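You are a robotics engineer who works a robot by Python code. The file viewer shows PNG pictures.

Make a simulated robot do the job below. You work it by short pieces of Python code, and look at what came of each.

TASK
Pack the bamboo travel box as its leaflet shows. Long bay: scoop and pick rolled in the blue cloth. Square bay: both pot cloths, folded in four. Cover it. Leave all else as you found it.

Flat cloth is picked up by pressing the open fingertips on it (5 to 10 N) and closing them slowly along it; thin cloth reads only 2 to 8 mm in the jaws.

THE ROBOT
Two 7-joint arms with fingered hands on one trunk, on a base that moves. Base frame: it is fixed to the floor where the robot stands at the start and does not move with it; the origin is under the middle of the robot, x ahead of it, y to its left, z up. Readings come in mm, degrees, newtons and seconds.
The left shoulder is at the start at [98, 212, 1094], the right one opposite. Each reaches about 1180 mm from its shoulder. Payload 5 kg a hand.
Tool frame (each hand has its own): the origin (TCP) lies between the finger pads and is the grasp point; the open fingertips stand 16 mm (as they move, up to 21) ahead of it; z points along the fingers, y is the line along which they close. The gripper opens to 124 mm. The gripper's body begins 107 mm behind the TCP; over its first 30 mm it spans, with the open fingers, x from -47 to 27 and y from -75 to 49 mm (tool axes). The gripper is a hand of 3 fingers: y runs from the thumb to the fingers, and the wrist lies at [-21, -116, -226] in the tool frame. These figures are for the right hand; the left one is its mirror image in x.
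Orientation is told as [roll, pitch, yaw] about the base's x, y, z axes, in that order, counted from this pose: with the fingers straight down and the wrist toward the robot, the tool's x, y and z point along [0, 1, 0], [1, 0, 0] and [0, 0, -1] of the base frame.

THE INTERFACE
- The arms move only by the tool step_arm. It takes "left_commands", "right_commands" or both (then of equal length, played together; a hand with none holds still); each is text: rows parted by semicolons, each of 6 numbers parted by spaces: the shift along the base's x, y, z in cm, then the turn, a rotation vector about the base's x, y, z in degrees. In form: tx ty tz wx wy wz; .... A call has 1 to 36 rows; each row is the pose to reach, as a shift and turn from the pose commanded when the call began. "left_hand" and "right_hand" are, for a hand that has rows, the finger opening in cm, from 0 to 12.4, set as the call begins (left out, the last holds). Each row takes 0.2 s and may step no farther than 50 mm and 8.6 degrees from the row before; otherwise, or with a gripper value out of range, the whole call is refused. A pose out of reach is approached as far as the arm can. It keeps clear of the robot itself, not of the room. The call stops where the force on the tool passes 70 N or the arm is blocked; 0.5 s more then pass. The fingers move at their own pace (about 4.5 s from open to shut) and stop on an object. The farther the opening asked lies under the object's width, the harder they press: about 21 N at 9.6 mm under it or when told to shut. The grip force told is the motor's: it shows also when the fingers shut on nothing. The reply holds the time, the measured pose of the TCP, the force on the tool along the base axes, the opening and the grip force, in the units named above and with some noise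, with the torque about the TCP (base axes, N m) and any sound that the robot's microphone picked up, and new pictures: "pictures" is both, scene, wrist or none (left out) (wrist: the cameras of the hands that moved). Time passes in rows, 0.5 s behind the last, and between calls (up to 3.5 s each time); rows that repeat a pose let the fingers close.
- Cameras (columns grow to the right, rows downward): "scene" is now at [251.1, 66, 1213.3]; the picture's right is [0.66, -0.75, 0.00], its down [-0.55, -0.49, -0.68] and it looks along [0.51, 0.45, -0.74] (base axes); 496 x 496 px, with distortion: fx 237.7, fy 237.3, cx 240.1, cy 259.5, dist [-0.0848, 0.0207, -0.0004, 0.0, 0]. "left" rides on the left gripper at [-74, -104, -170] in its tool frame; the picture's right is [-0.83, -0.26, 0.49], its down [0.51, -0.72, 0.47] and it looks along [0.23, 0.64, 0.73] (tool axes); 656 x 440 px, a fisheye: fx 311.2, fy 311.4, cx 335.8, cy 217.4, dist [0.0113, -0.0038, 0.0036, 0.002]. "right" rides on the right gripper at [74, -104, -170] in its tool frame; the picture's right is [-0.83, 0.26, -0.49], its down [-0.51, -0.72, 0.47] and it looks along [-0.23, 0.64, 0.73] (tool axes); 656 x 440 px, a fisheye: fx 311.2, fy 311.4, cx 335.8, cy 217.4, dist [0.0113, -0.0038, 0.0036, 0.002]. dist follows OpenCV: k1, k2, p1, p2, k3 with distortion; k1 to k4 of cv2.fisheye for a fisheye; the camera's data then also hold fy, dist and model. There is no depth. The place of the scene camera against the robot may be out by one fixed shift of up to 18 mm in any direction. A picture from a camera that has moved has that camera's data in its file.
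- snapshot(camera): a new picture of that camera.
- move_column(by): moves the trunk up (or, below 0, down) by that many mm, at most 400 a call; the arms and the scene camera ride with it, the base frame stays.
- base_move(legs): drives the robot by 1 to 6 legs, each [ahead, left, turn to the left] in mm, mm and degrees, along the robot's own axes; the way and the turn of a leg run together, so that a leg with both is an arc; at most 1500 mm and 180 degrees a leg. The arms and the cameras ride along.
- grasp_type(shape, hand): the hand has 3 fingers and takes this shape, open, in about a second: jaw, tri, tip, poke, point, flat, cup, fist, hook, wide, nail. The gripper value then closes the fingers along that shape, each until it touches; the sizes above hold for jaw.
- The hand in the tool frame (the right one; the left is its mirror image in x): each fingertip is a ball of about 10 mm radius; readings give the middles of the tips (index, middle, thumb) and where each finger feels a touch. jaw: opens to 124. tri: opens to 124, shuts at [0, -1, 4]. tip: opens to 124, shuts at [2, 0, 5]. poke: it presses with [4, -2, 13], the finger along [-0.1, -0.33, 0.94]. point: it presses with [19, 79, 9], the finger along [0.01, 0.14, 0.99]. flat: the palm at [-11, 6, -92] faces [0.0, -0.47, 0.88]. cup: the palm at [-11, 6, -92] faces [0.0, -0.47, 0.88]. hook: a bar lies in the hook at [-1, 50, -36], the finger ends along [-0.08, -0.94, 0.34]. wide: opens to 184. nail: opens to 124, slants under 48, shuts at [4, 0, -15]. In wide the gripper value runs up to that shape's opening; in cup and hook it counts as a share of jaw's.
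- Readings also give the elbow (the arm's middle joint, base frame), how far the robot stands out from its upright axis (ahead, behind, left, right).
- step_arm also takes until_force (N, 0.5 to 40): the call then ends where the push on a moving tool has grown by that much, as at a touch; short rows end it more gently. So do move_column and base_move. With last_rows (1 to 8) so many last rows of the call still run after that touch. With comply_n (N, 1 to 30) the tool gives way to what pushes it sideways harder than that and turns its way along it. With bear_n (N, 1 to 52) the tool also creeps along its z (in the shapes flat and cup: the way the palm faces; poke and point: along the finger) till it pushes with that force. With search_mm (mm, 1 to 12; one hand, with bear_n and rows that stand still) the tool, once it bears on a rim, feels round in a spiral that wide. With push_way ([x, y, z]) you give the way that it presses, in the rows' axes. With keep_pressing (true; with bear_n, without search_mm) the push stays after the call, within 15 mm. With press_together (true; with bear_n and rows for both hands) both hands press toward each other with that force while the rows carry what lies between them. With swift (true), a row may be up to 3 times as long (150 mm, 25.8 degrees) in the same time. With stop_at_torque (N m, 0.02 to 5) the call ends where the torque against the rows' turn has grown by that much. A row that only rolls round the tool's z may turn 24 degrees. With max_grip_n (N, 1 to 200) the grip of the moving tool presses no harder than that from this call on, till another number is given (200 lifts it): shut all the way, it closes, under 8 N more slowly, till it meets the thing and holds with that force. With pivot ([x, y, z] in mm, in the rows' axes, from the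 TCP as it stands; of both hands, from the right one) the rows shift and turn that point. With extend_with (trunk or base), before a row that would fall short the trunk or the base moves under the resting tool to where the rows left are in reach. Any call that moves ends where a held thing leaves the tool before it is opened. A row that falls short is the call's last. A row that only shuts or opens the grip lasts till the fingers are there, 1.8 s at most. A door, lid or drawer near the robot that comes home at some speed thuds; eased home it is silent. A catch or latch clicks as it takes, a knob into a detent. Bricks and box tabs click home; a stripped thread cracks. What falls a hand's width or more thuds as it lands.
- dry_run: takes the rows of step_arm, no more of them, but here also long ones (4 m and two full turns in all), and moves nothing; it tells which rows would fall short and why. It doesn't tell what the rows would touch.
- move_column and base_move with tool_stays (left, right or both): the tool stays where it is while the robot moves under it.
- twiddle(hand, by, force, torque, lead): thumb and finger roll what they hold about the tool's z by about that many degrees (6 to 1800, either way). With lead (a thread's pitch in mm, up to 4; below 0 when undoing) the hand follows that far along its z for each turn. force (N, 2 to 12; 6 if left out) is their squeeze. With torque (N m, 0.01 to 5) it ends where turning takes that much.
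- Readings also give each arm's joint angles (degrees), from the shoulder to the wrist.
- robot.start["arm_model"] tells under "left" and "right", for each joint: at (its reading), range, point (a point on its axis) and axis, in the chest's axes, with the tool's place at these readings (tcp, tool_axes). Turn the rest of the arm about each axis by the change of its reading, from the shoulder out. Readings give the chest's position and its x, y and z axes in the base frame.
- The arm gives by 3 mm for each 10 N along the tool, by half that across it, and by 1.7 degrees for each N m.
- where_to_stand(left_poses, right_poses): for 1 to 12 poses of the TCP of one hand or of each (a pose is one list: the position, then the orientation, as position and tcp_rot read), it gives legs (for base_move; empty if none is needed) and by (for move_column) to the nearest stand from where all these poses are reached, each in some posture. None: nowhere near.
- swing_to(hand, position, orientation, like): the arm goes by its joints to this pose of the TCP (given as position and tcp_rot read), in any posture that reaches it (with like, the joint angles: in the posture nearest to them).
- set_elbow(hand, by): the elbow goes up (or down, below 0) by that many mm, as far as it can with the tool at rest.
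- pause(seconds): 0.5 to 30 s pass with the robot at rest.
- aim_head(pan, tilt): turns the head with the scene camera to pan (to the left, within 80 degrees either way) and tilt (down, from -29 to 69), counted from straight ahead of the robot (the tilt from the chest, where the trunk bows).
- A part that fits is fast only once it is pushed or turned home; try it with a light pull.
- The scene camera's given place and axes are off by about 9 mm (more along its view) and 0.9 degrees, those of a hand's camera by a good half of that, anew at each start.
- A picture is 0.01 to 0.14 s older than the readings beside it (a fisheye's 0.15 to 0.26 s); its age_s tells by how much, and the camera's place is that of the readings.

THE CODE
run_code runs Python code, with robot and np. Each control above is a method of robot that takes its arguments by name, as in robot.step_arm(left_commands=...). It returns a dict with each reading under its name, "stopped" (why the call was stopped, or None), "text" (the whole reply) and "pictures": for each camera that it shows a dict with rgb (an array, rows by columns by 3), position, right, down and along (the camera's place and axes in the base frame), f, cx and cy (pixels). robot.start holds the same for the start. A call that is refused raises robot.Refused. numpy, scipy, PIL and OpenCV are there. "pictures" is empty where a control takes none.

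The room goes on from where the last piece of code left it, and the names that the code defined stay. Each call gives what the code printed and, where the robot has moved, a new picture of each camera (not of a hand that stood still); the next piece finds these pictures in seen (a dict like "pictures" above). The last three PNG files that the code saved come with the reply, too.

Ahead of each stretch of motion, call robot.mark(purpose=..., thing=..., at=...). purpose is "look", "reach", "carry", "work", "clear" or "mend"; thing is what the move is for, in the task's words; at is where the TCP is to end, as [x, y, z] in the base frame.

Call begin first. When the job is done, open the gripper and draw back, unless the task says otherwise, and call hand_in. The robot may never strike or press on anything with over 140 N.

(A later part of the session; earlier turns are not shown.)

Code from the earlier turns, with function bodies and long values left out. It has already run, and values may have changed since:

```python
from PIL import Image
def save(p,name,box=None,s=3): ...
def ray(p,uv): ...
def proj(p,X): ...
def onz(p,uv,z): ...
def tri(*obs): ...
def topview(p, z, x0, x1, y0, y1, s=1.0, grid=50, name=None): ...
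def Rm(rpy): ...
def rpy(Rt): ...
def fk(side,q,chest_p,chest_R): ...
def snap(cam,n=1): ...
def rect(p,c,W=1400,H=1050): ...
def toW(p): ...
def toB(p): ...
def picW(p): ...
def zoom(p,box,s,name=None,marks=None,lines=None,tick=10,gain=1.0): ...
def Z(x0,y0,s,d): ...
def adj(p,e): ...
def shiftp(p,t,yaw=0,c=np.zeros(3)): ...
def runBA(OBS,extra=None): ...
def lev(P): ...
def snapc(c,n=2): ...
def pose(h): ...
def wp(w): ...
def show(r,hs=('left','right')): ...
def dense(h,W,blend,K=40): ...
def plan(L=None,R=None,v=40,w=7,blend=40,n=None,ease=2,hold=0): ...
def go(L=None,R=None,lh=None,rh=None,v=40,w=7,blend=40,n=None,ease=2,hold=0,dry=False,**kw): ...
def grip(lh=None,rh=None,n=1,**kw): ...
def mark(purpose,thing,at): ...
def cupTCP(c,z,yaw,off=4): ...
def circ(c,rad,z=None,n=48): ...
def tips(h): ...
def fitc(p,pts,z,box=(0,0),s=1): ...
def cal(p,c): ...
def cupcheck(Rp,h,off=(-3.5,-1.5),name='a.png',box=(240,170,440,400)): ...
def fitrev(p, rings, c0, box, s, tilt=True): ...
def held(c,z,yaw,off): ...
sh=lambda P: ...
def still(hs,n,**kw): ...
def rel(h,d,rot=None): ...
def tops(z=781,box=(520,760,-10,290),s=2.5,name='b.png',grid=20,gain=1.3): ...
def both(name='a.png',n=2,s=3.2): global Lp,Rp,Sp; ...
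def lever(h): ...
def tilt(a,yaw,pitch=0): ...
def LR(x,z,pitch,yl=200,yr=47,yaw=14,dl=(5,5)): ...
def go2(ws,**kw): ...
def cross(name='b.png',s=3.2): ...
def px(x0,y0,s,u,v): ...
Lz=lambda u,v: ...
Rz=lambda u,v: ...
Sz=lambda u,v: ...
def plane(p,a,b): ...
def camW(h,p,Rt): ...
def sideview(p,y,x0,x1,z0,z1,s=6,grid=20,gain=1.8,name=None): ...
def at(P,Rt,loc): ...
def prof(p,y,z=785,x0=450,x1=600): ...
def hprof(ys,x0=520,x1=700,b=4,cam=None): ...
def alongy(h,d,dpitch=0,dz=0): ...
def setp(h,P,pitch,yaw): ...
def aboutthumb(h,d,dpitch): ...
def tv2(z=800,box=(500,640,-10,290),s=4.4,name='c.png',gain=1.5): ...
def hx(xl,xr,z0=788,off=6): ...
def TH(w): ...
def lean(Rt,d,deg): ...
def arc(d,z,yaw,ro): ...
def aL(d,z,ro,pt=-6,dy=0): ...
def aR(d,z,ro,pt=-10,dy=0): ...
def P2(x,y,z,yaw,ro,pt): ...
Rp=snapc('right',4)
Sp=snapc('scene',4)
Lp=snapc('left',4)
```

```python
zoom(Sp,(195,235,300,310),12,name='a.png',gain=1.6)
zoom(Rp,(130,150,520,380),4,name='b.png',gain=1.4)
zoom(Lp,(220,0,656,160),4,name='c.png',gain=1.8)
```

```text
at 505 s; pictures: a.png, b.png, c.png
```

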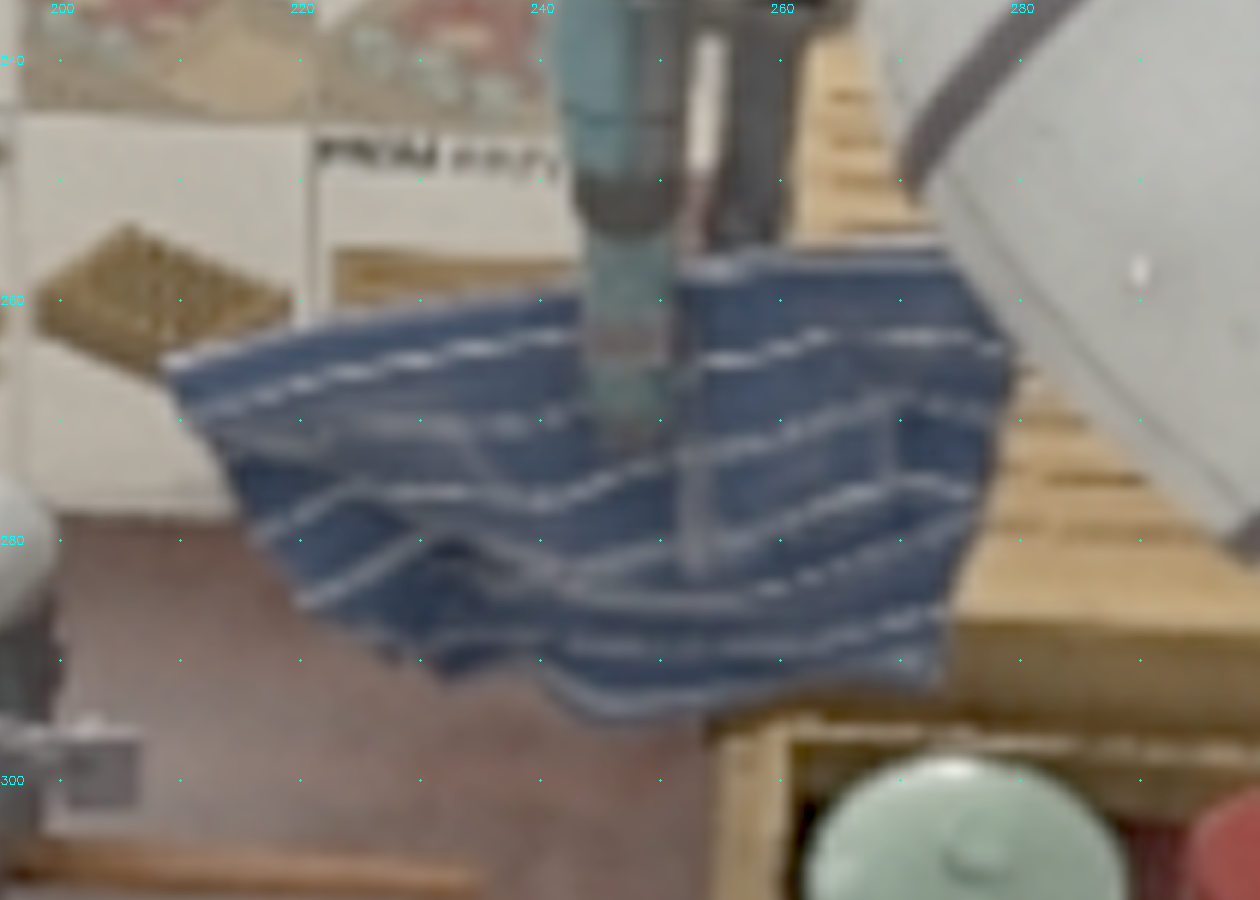

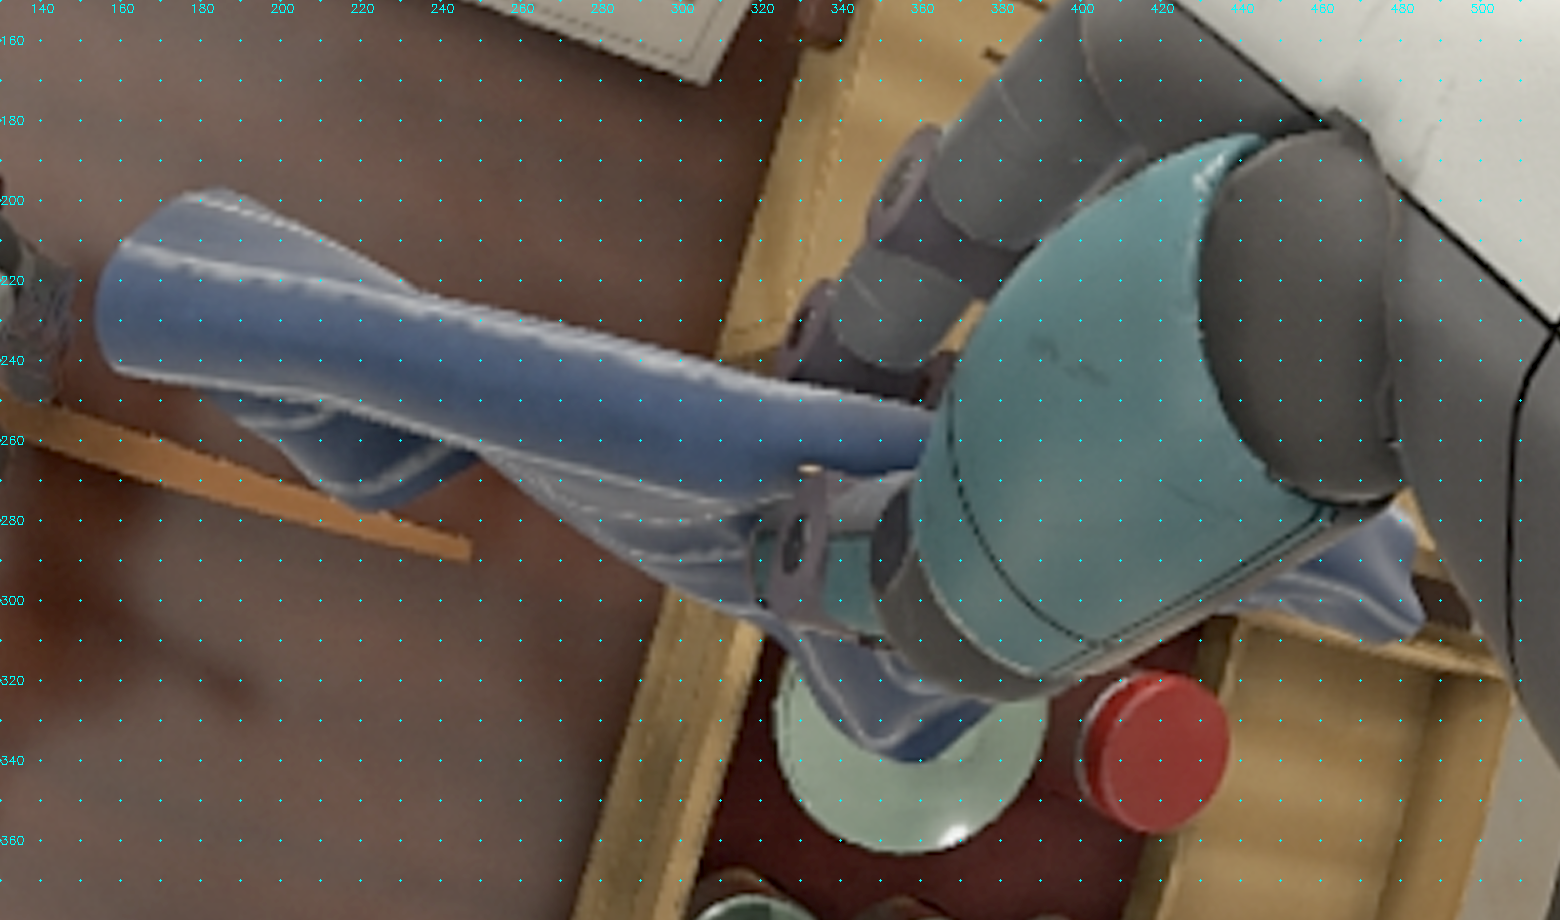

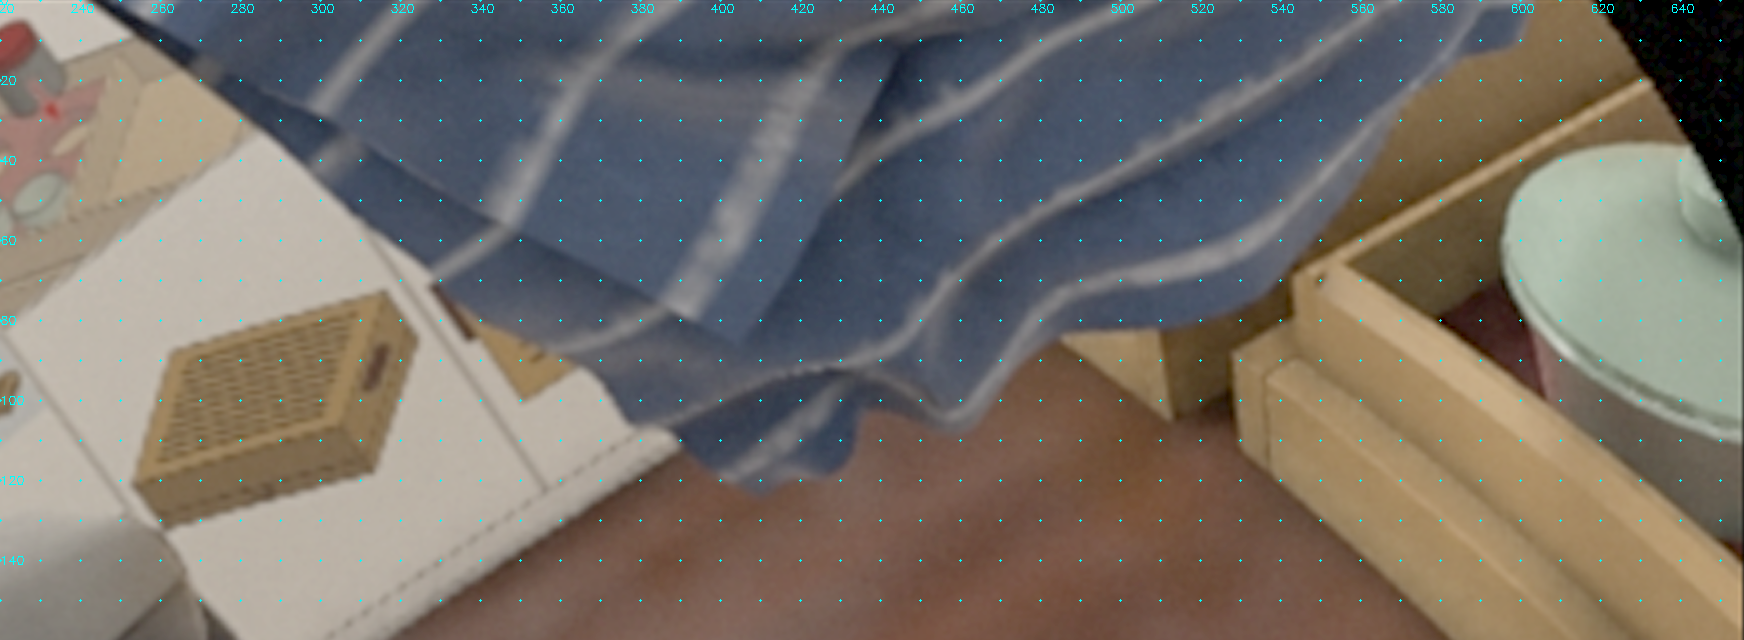

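```python
print('ridge left end',tri((Sp,(208.7,265)),(Rp,(158,215))))
print('stub left corner',tri((Sp,(220,285.5)),(Lp,(404,86))))
print('tail left corner',tri((Sp,(232,292)),(Lp,(410,123))))
print('tail mid',tri((Sp,(246,295)),(Lp,(458,107))))
print('tail right',tri((Sp,(273,292)),(Lp,(598,10))))
for uv in [(240,258.5),(260,255.5),(272,254.5)]:
    print(uv,[np.round(onz(Sp,uv,z)) for z in (1000,1010,1020)])
for uv in [(240,224),(300,240),(360,252)]:
    print(uv,[np.round(onz(Rp,uv,z)) for z in (1000,1010,1020)])
```

```text
ridge left end (array([688.7, 145.4, 993.6]), array([0.6, 0.6]))
stub left corner (array([669.3, 108. , 916.8]), array([3.4, 3.4]))
tail left corner (array([751.4,  87.5, 808.6]), array([13., 13.]))
tail mid (array([774.6,  30.9, 771. ]), array([13.6, 13.6]))
tail right (array([691.1, -70.1, 878.4]), array([0.3, 0.3]))
(240, 258.5) [array([ 720.,   47., 1000.]), array([ 709.,   47., 1010.]), array([ 698.,   46., 1020.])]
(260, 255.5) [array([ 740.,  -17., 1000.]), array([ 729.,  -16., 1010.]), array([ 717.,  -16., 1020.])]
(272, 254.5) [array([ 748.,  -56., 1000.]), array([ 737.,  -55., 1010.]), array([ 725.,  -54., 1020.])]
(240, 224) [array([ 700.,   94., 1000.]), array([ 699.,   94., 1010.]), array([ 697.,   94., 1020.])]
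(300, 240) [array([ 702.,   55., 1000.]), array([ 701.,   58., 1010.]), array([ 700.,   60., 1020.])]
(360, 252) [array([ 707.,   14., 1000.]), array([ 705.,   18., 1010.]), array([ 704.,   22., 1020.])]
at 505 s; pictures: none, as the robot has not moved
```

```python
mark('carry','blue cloth with scoop, and pick',[585,142,868])
Lw=[[540,203,845,0,-3,0],[455,200,850,0,-6,0],[450,200,848,0,-8,0],[450,200,845,0,-8,0]]
Rw=[[670,40,985,0,30,-12],[590,135,950,0,42,-11],[556,142,905,0,48,-10],[580,142,872,0,48,-10]]
go(L=Lw,R=Rw,v=[36,36,22,14],dry=True)
r=go(L=Lw,R=Rw,v=[36,36,22,14],hold=1)
both()
Image.fromarray(np.hstack([Lp['rgb'],Rp['rgb']])).resize((1968,660),Image.LANCZOS).save('b.png')
```

```text
DRY [14, 14] every row is in reach
left fingertips at the last pose, as now bent (base frame): [[907.0, 824.0, 842.0], [931.0, 829.0, 842.0], [910.0, 852.0, 839.0]]
right fingertips at the last pose, as now bent (base frame): [[892.0, 696.0, 861.0], [867.0, 696.0, 864.0], [882.0, 707.0, 877.0]]
L p [450.2 200.1 844.6] rpy [ 0.3 -8.1 -0.1] F [ 0.4  0.3 -0.3] T [-6.  4. -6.] w 5.8 g 10.3 elb [  16.  558. 1038.]
R p [580.2 142.3 872.4] rpy [ -0.   47.9 -10.1] F [0.4 1.6 0. ] T [-25.   2.  11.] w 0.0 g 6.3 elb [ 418. -262. 1117.]
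t 508.7 stopped: None ['left_touch: [[-8.2, 4.7, 5.3], [16.4, 3.9, 5.3], [1.2, -7.7, 4.6]]', "left joints allow a turn about the tool's z of: [290.0, -90.0]", "right joints allow a turn about the tool's z of: [80.0, -130.0]"]
at 509 s; pictures: scene, right, left, a.png, b.png
```

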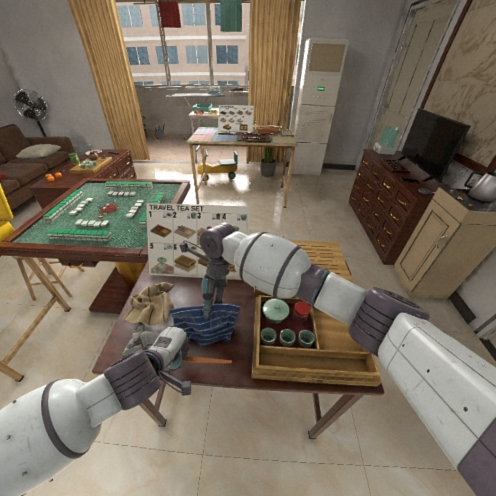

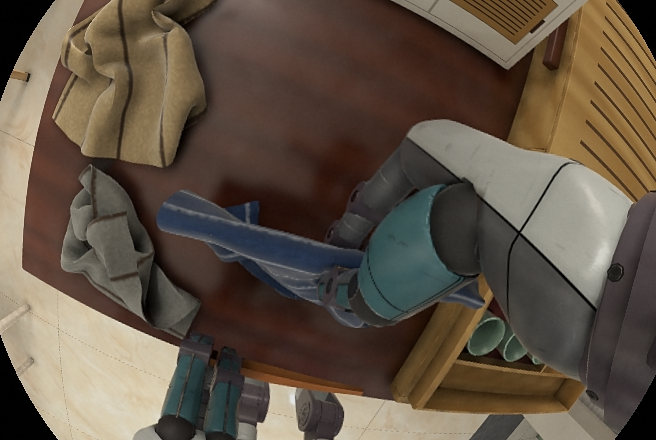

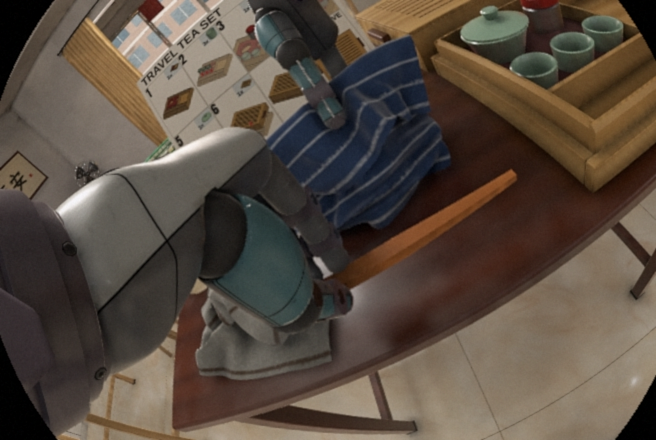

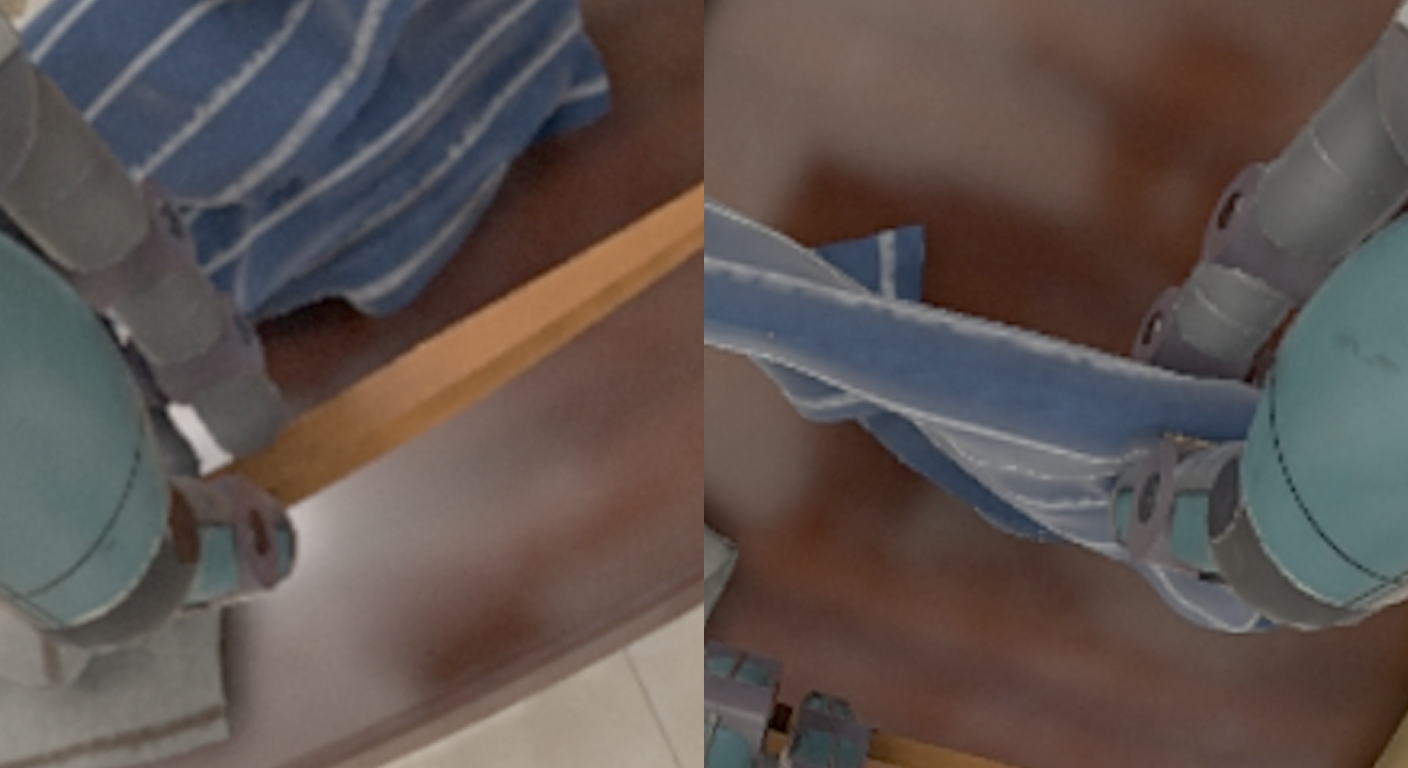

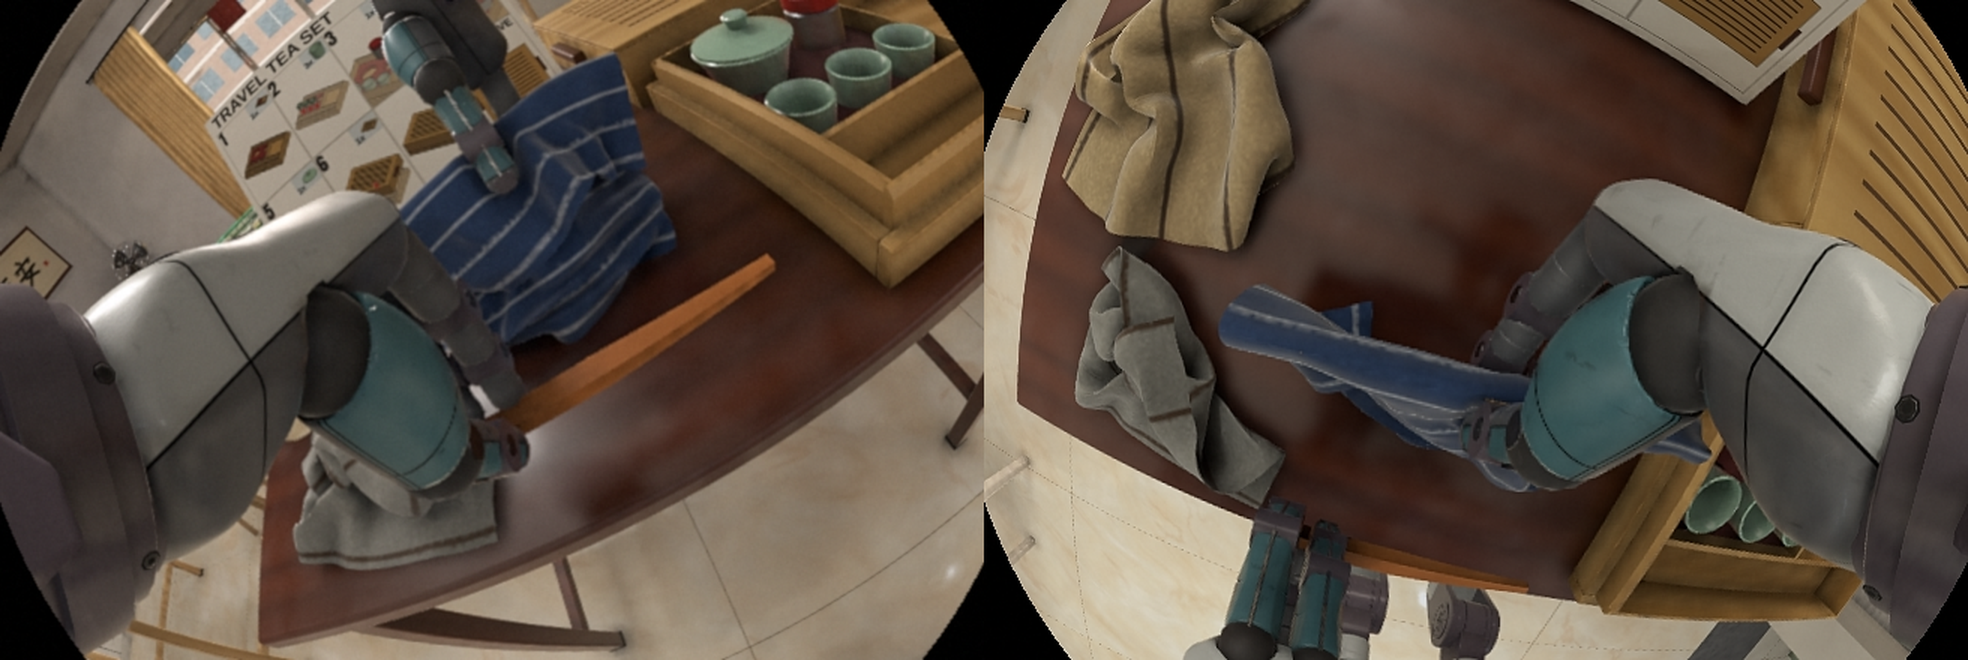

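```python
zoom(Sp,(160,290,255,360),13,name='a.png',gain=1.6)
zoom(Rp,(140,170,400,340),6,name='b.png',gain=1.6)
zoom(Lp,(250,20,480,260),5,name='c.png',gain=1.8)
print(onz(Rp,(258,201),781),onz(Rp,(295,298),781),onz(Lp,(380,228),786),onz(Lp,(450,165),786))
```

```text
[590.9 215.  781. ] [510.4 147.2 781. ] [519.7 163.5 786. ] [543.   73.3 786. ]
at 509 s; pictures: a.png, b.png, c.png
```

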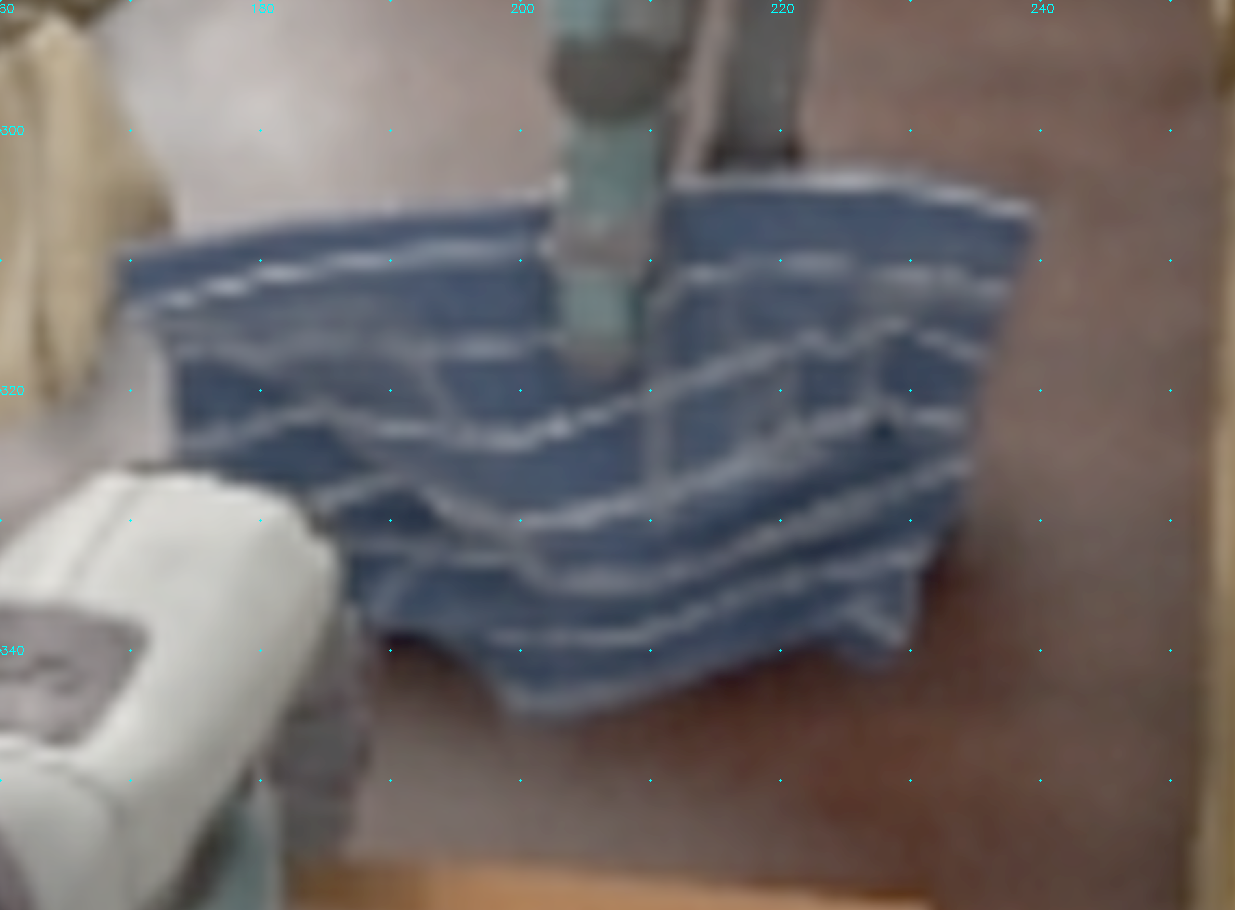

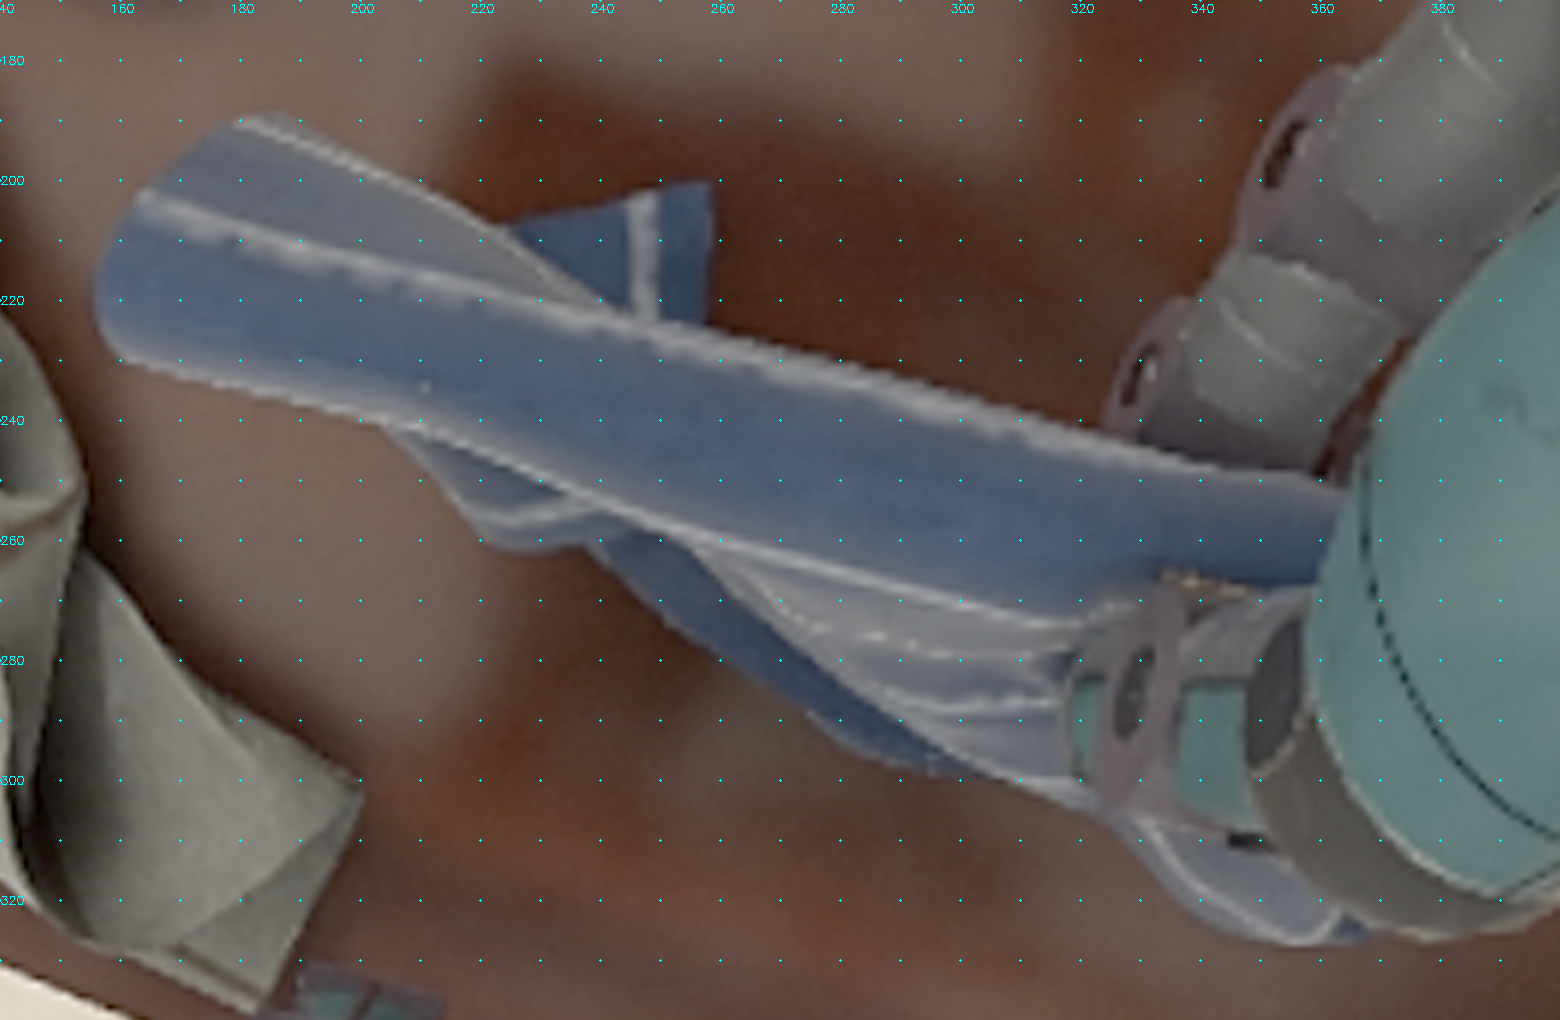

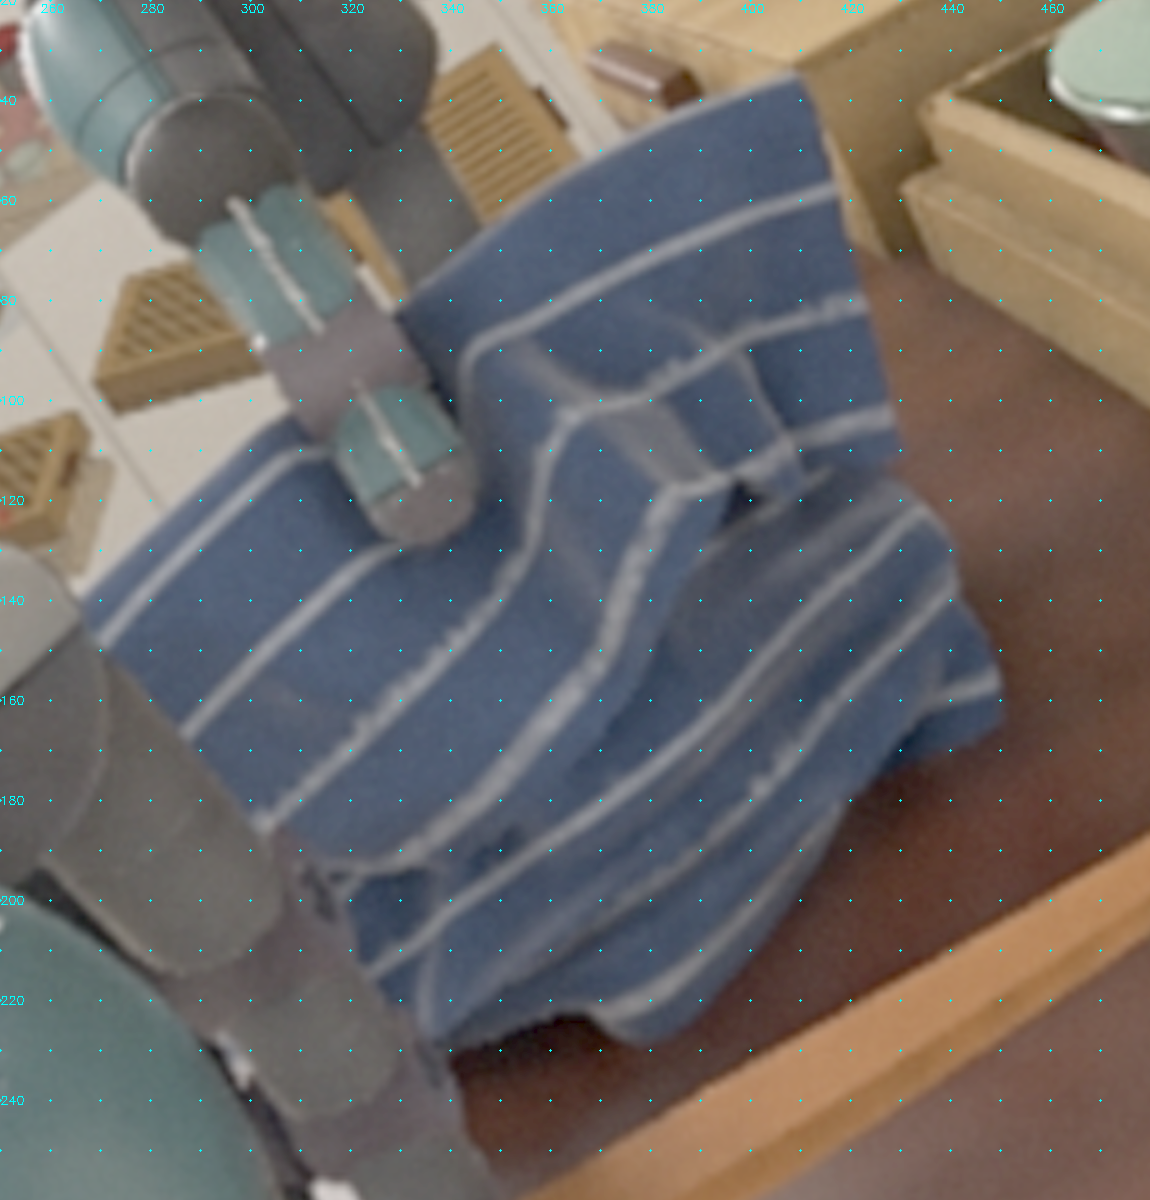

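```python
mark('carry','blue cloth with scoop',[680,142,848])
Lw=[[470,200,842,0,-8,0],[500,200,835,0,-8,0],[520,200,830,0,-8,0]]
Rw=[[610,142,880,3,48,-8],[650,142,870,3,48,-8],[680,142,850,3,50,-8]]
r=go(L=Lw,R=Rw,v=16,hold=1)
both()
zoom(Sp,(160,270,255,350),12,name='a.png',gain=1.6)
zoom(Rp,(140,150,440,380),5,name='b.png',gain=1.6)
zoom(Lp,(230,10,520,290),4,name='c.png',gain=1.8)
```

```text
L p [519.4 200.4 830.3] rpy [-0.2 -8.1 -0.1] F [ 0.2  0.4 -0.2] T [-4.  4. -5.] w 4.3 g 10.0 elb [  60.  536. 1020.]
R p [679.9 141.9 849.3] rpy [ 3.1 50.1 -8. ] F [0.5 1.7 0.1] T [-28.   3.  13.] w 0.0 g 5.8 elb [ 438. -188. 1149.]
t 511.1 stopped: None ['left_touch: [[-8.6, 3.9, 4.6], [15.3, 4.2, 4.6], [0.8, -8.8, 5.0]]', 'right_touch: [[8.9, 7.6, -9.7], -, [4.2, -8.0, -26.5]]', "left joints allow a turn about the tool's z of: [280.0, -120.0]", "right joints allow a turn about the tool's z of: [40.0, -80.0]"]
at 511 s; pictures: scene, right, left, a.png, b.png, c.png
```

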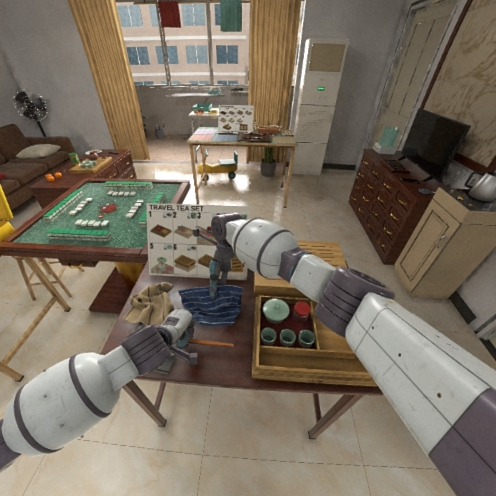

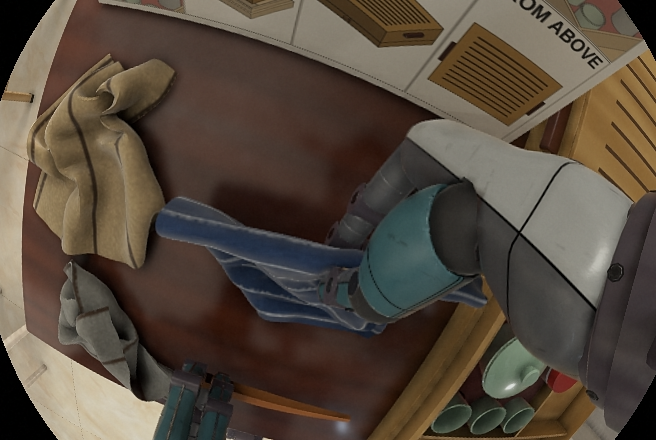

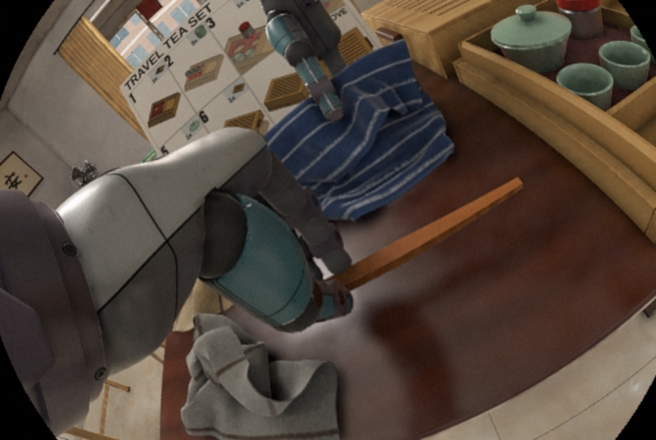

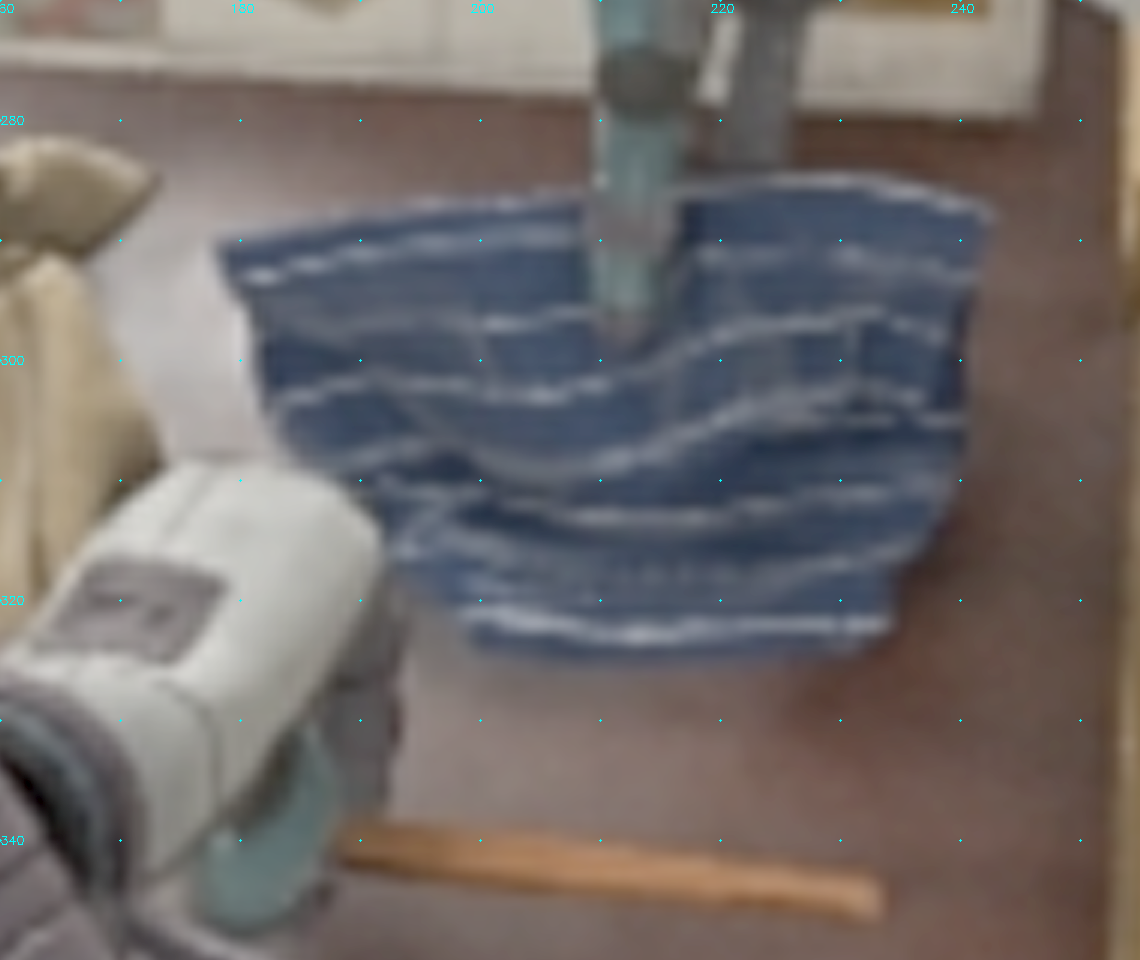

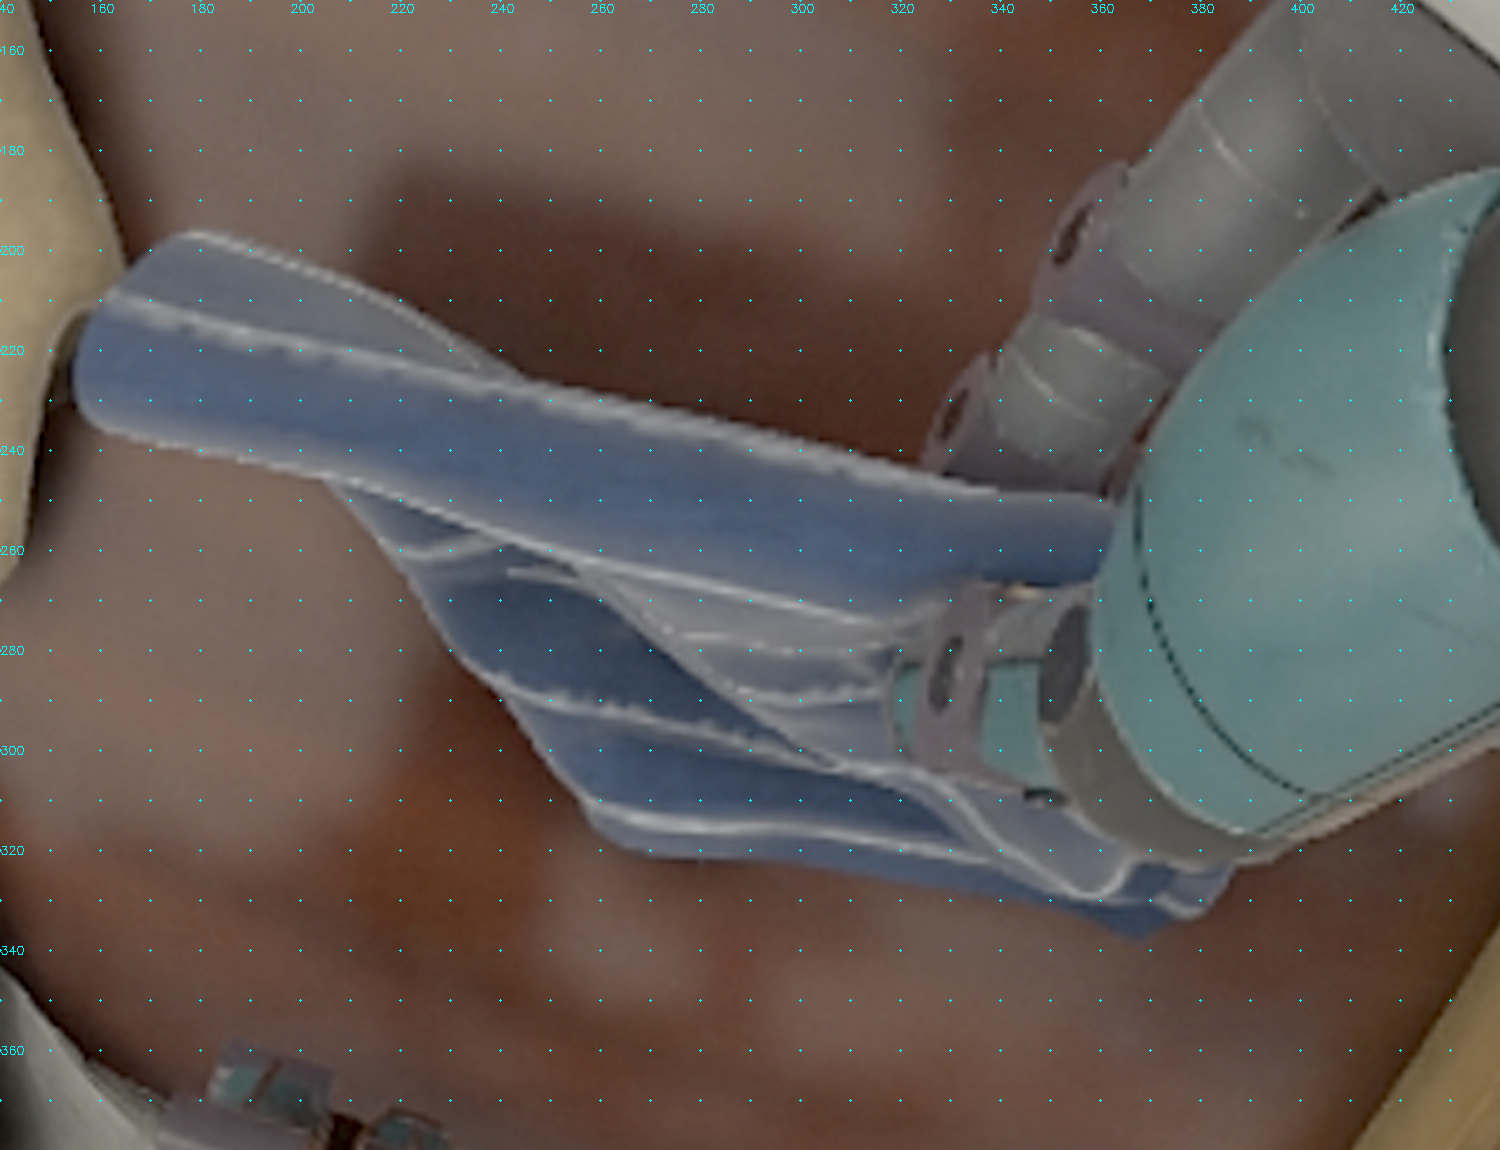

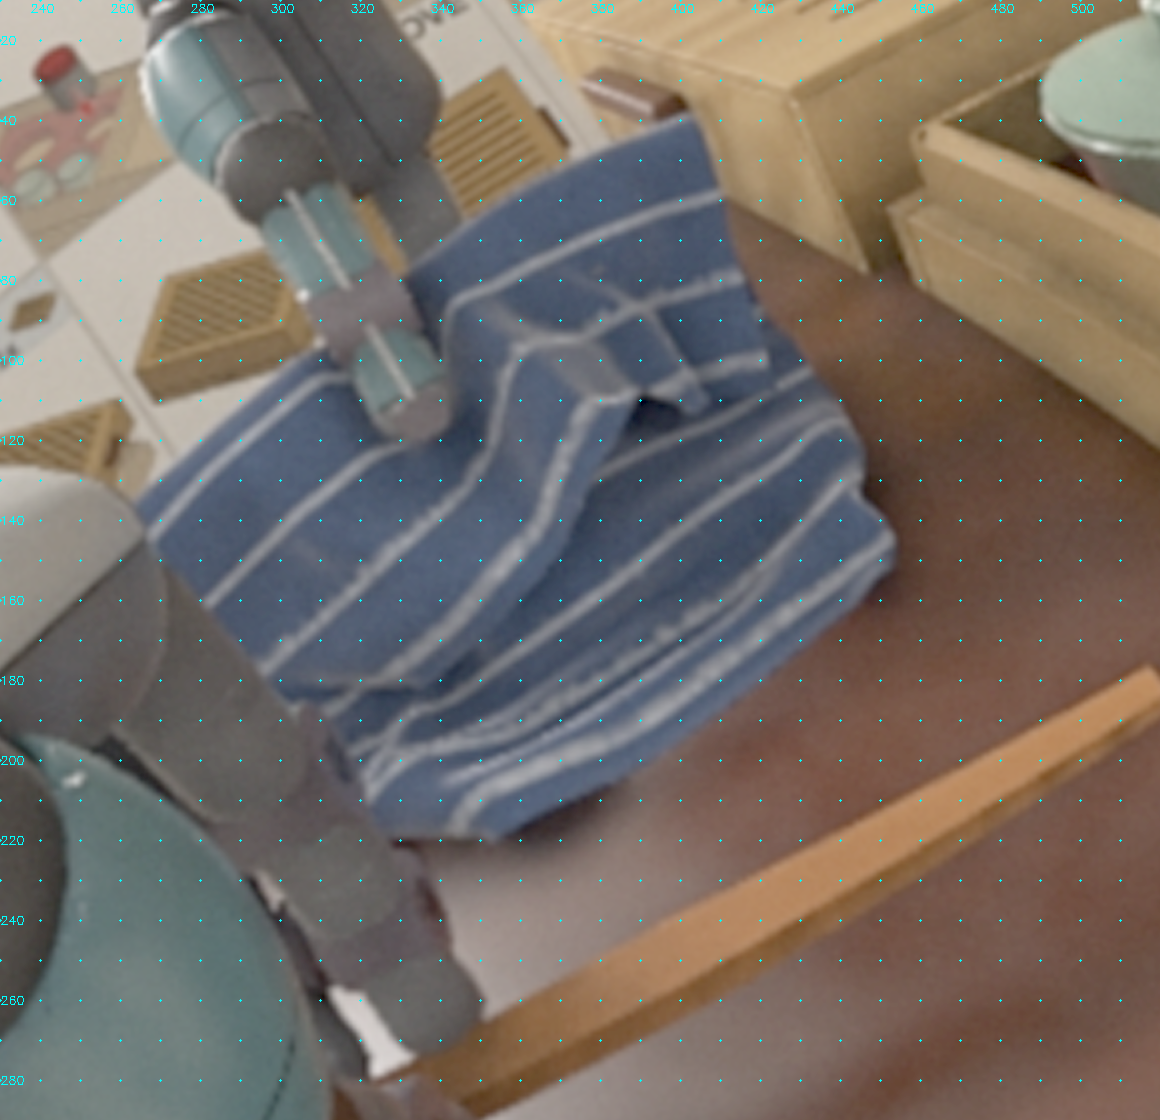

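```python
mark('carry','pick',[640,205,808])
r=go(L=[[570,205,816,0,-8,2],[610,205,810,0,-9,3],[642,205,808,0,-10,3]],v=16,hold=1)
both()
zoom(Sp,(160,270,255,350),12,name='a.png',gain=1.6)
zoom(Rp,(140,150,440,380),5,name='b.png',gain=1.6)
zoom(Lp,(250,60,590,350),4,name='c.png',gain=1.8)
```

```text
L p [642.3 204.9 808.3] rpy [  0.1 -10.    3. ] F [-0.8  0.4 -0.1] T [-7. -7. -5.] w 3.9 g 9.4 elb [134. 484. 994.]
t 514.2 stopped: None ['left_touch: [[-9.0, 4.1, 5.9], [15.1, 3.8, 4.5], [0.4, -8.1, 5.0]]', 'right_touch: [[10.0, 9.3, -10.7], -, [1.3, 1.7, -2.4]]', "left joints allow a turn about the tool's z of: [160.0, -140.0]"]
at 514 s; pictures: scene, left, a.png, b.png, c.png
```

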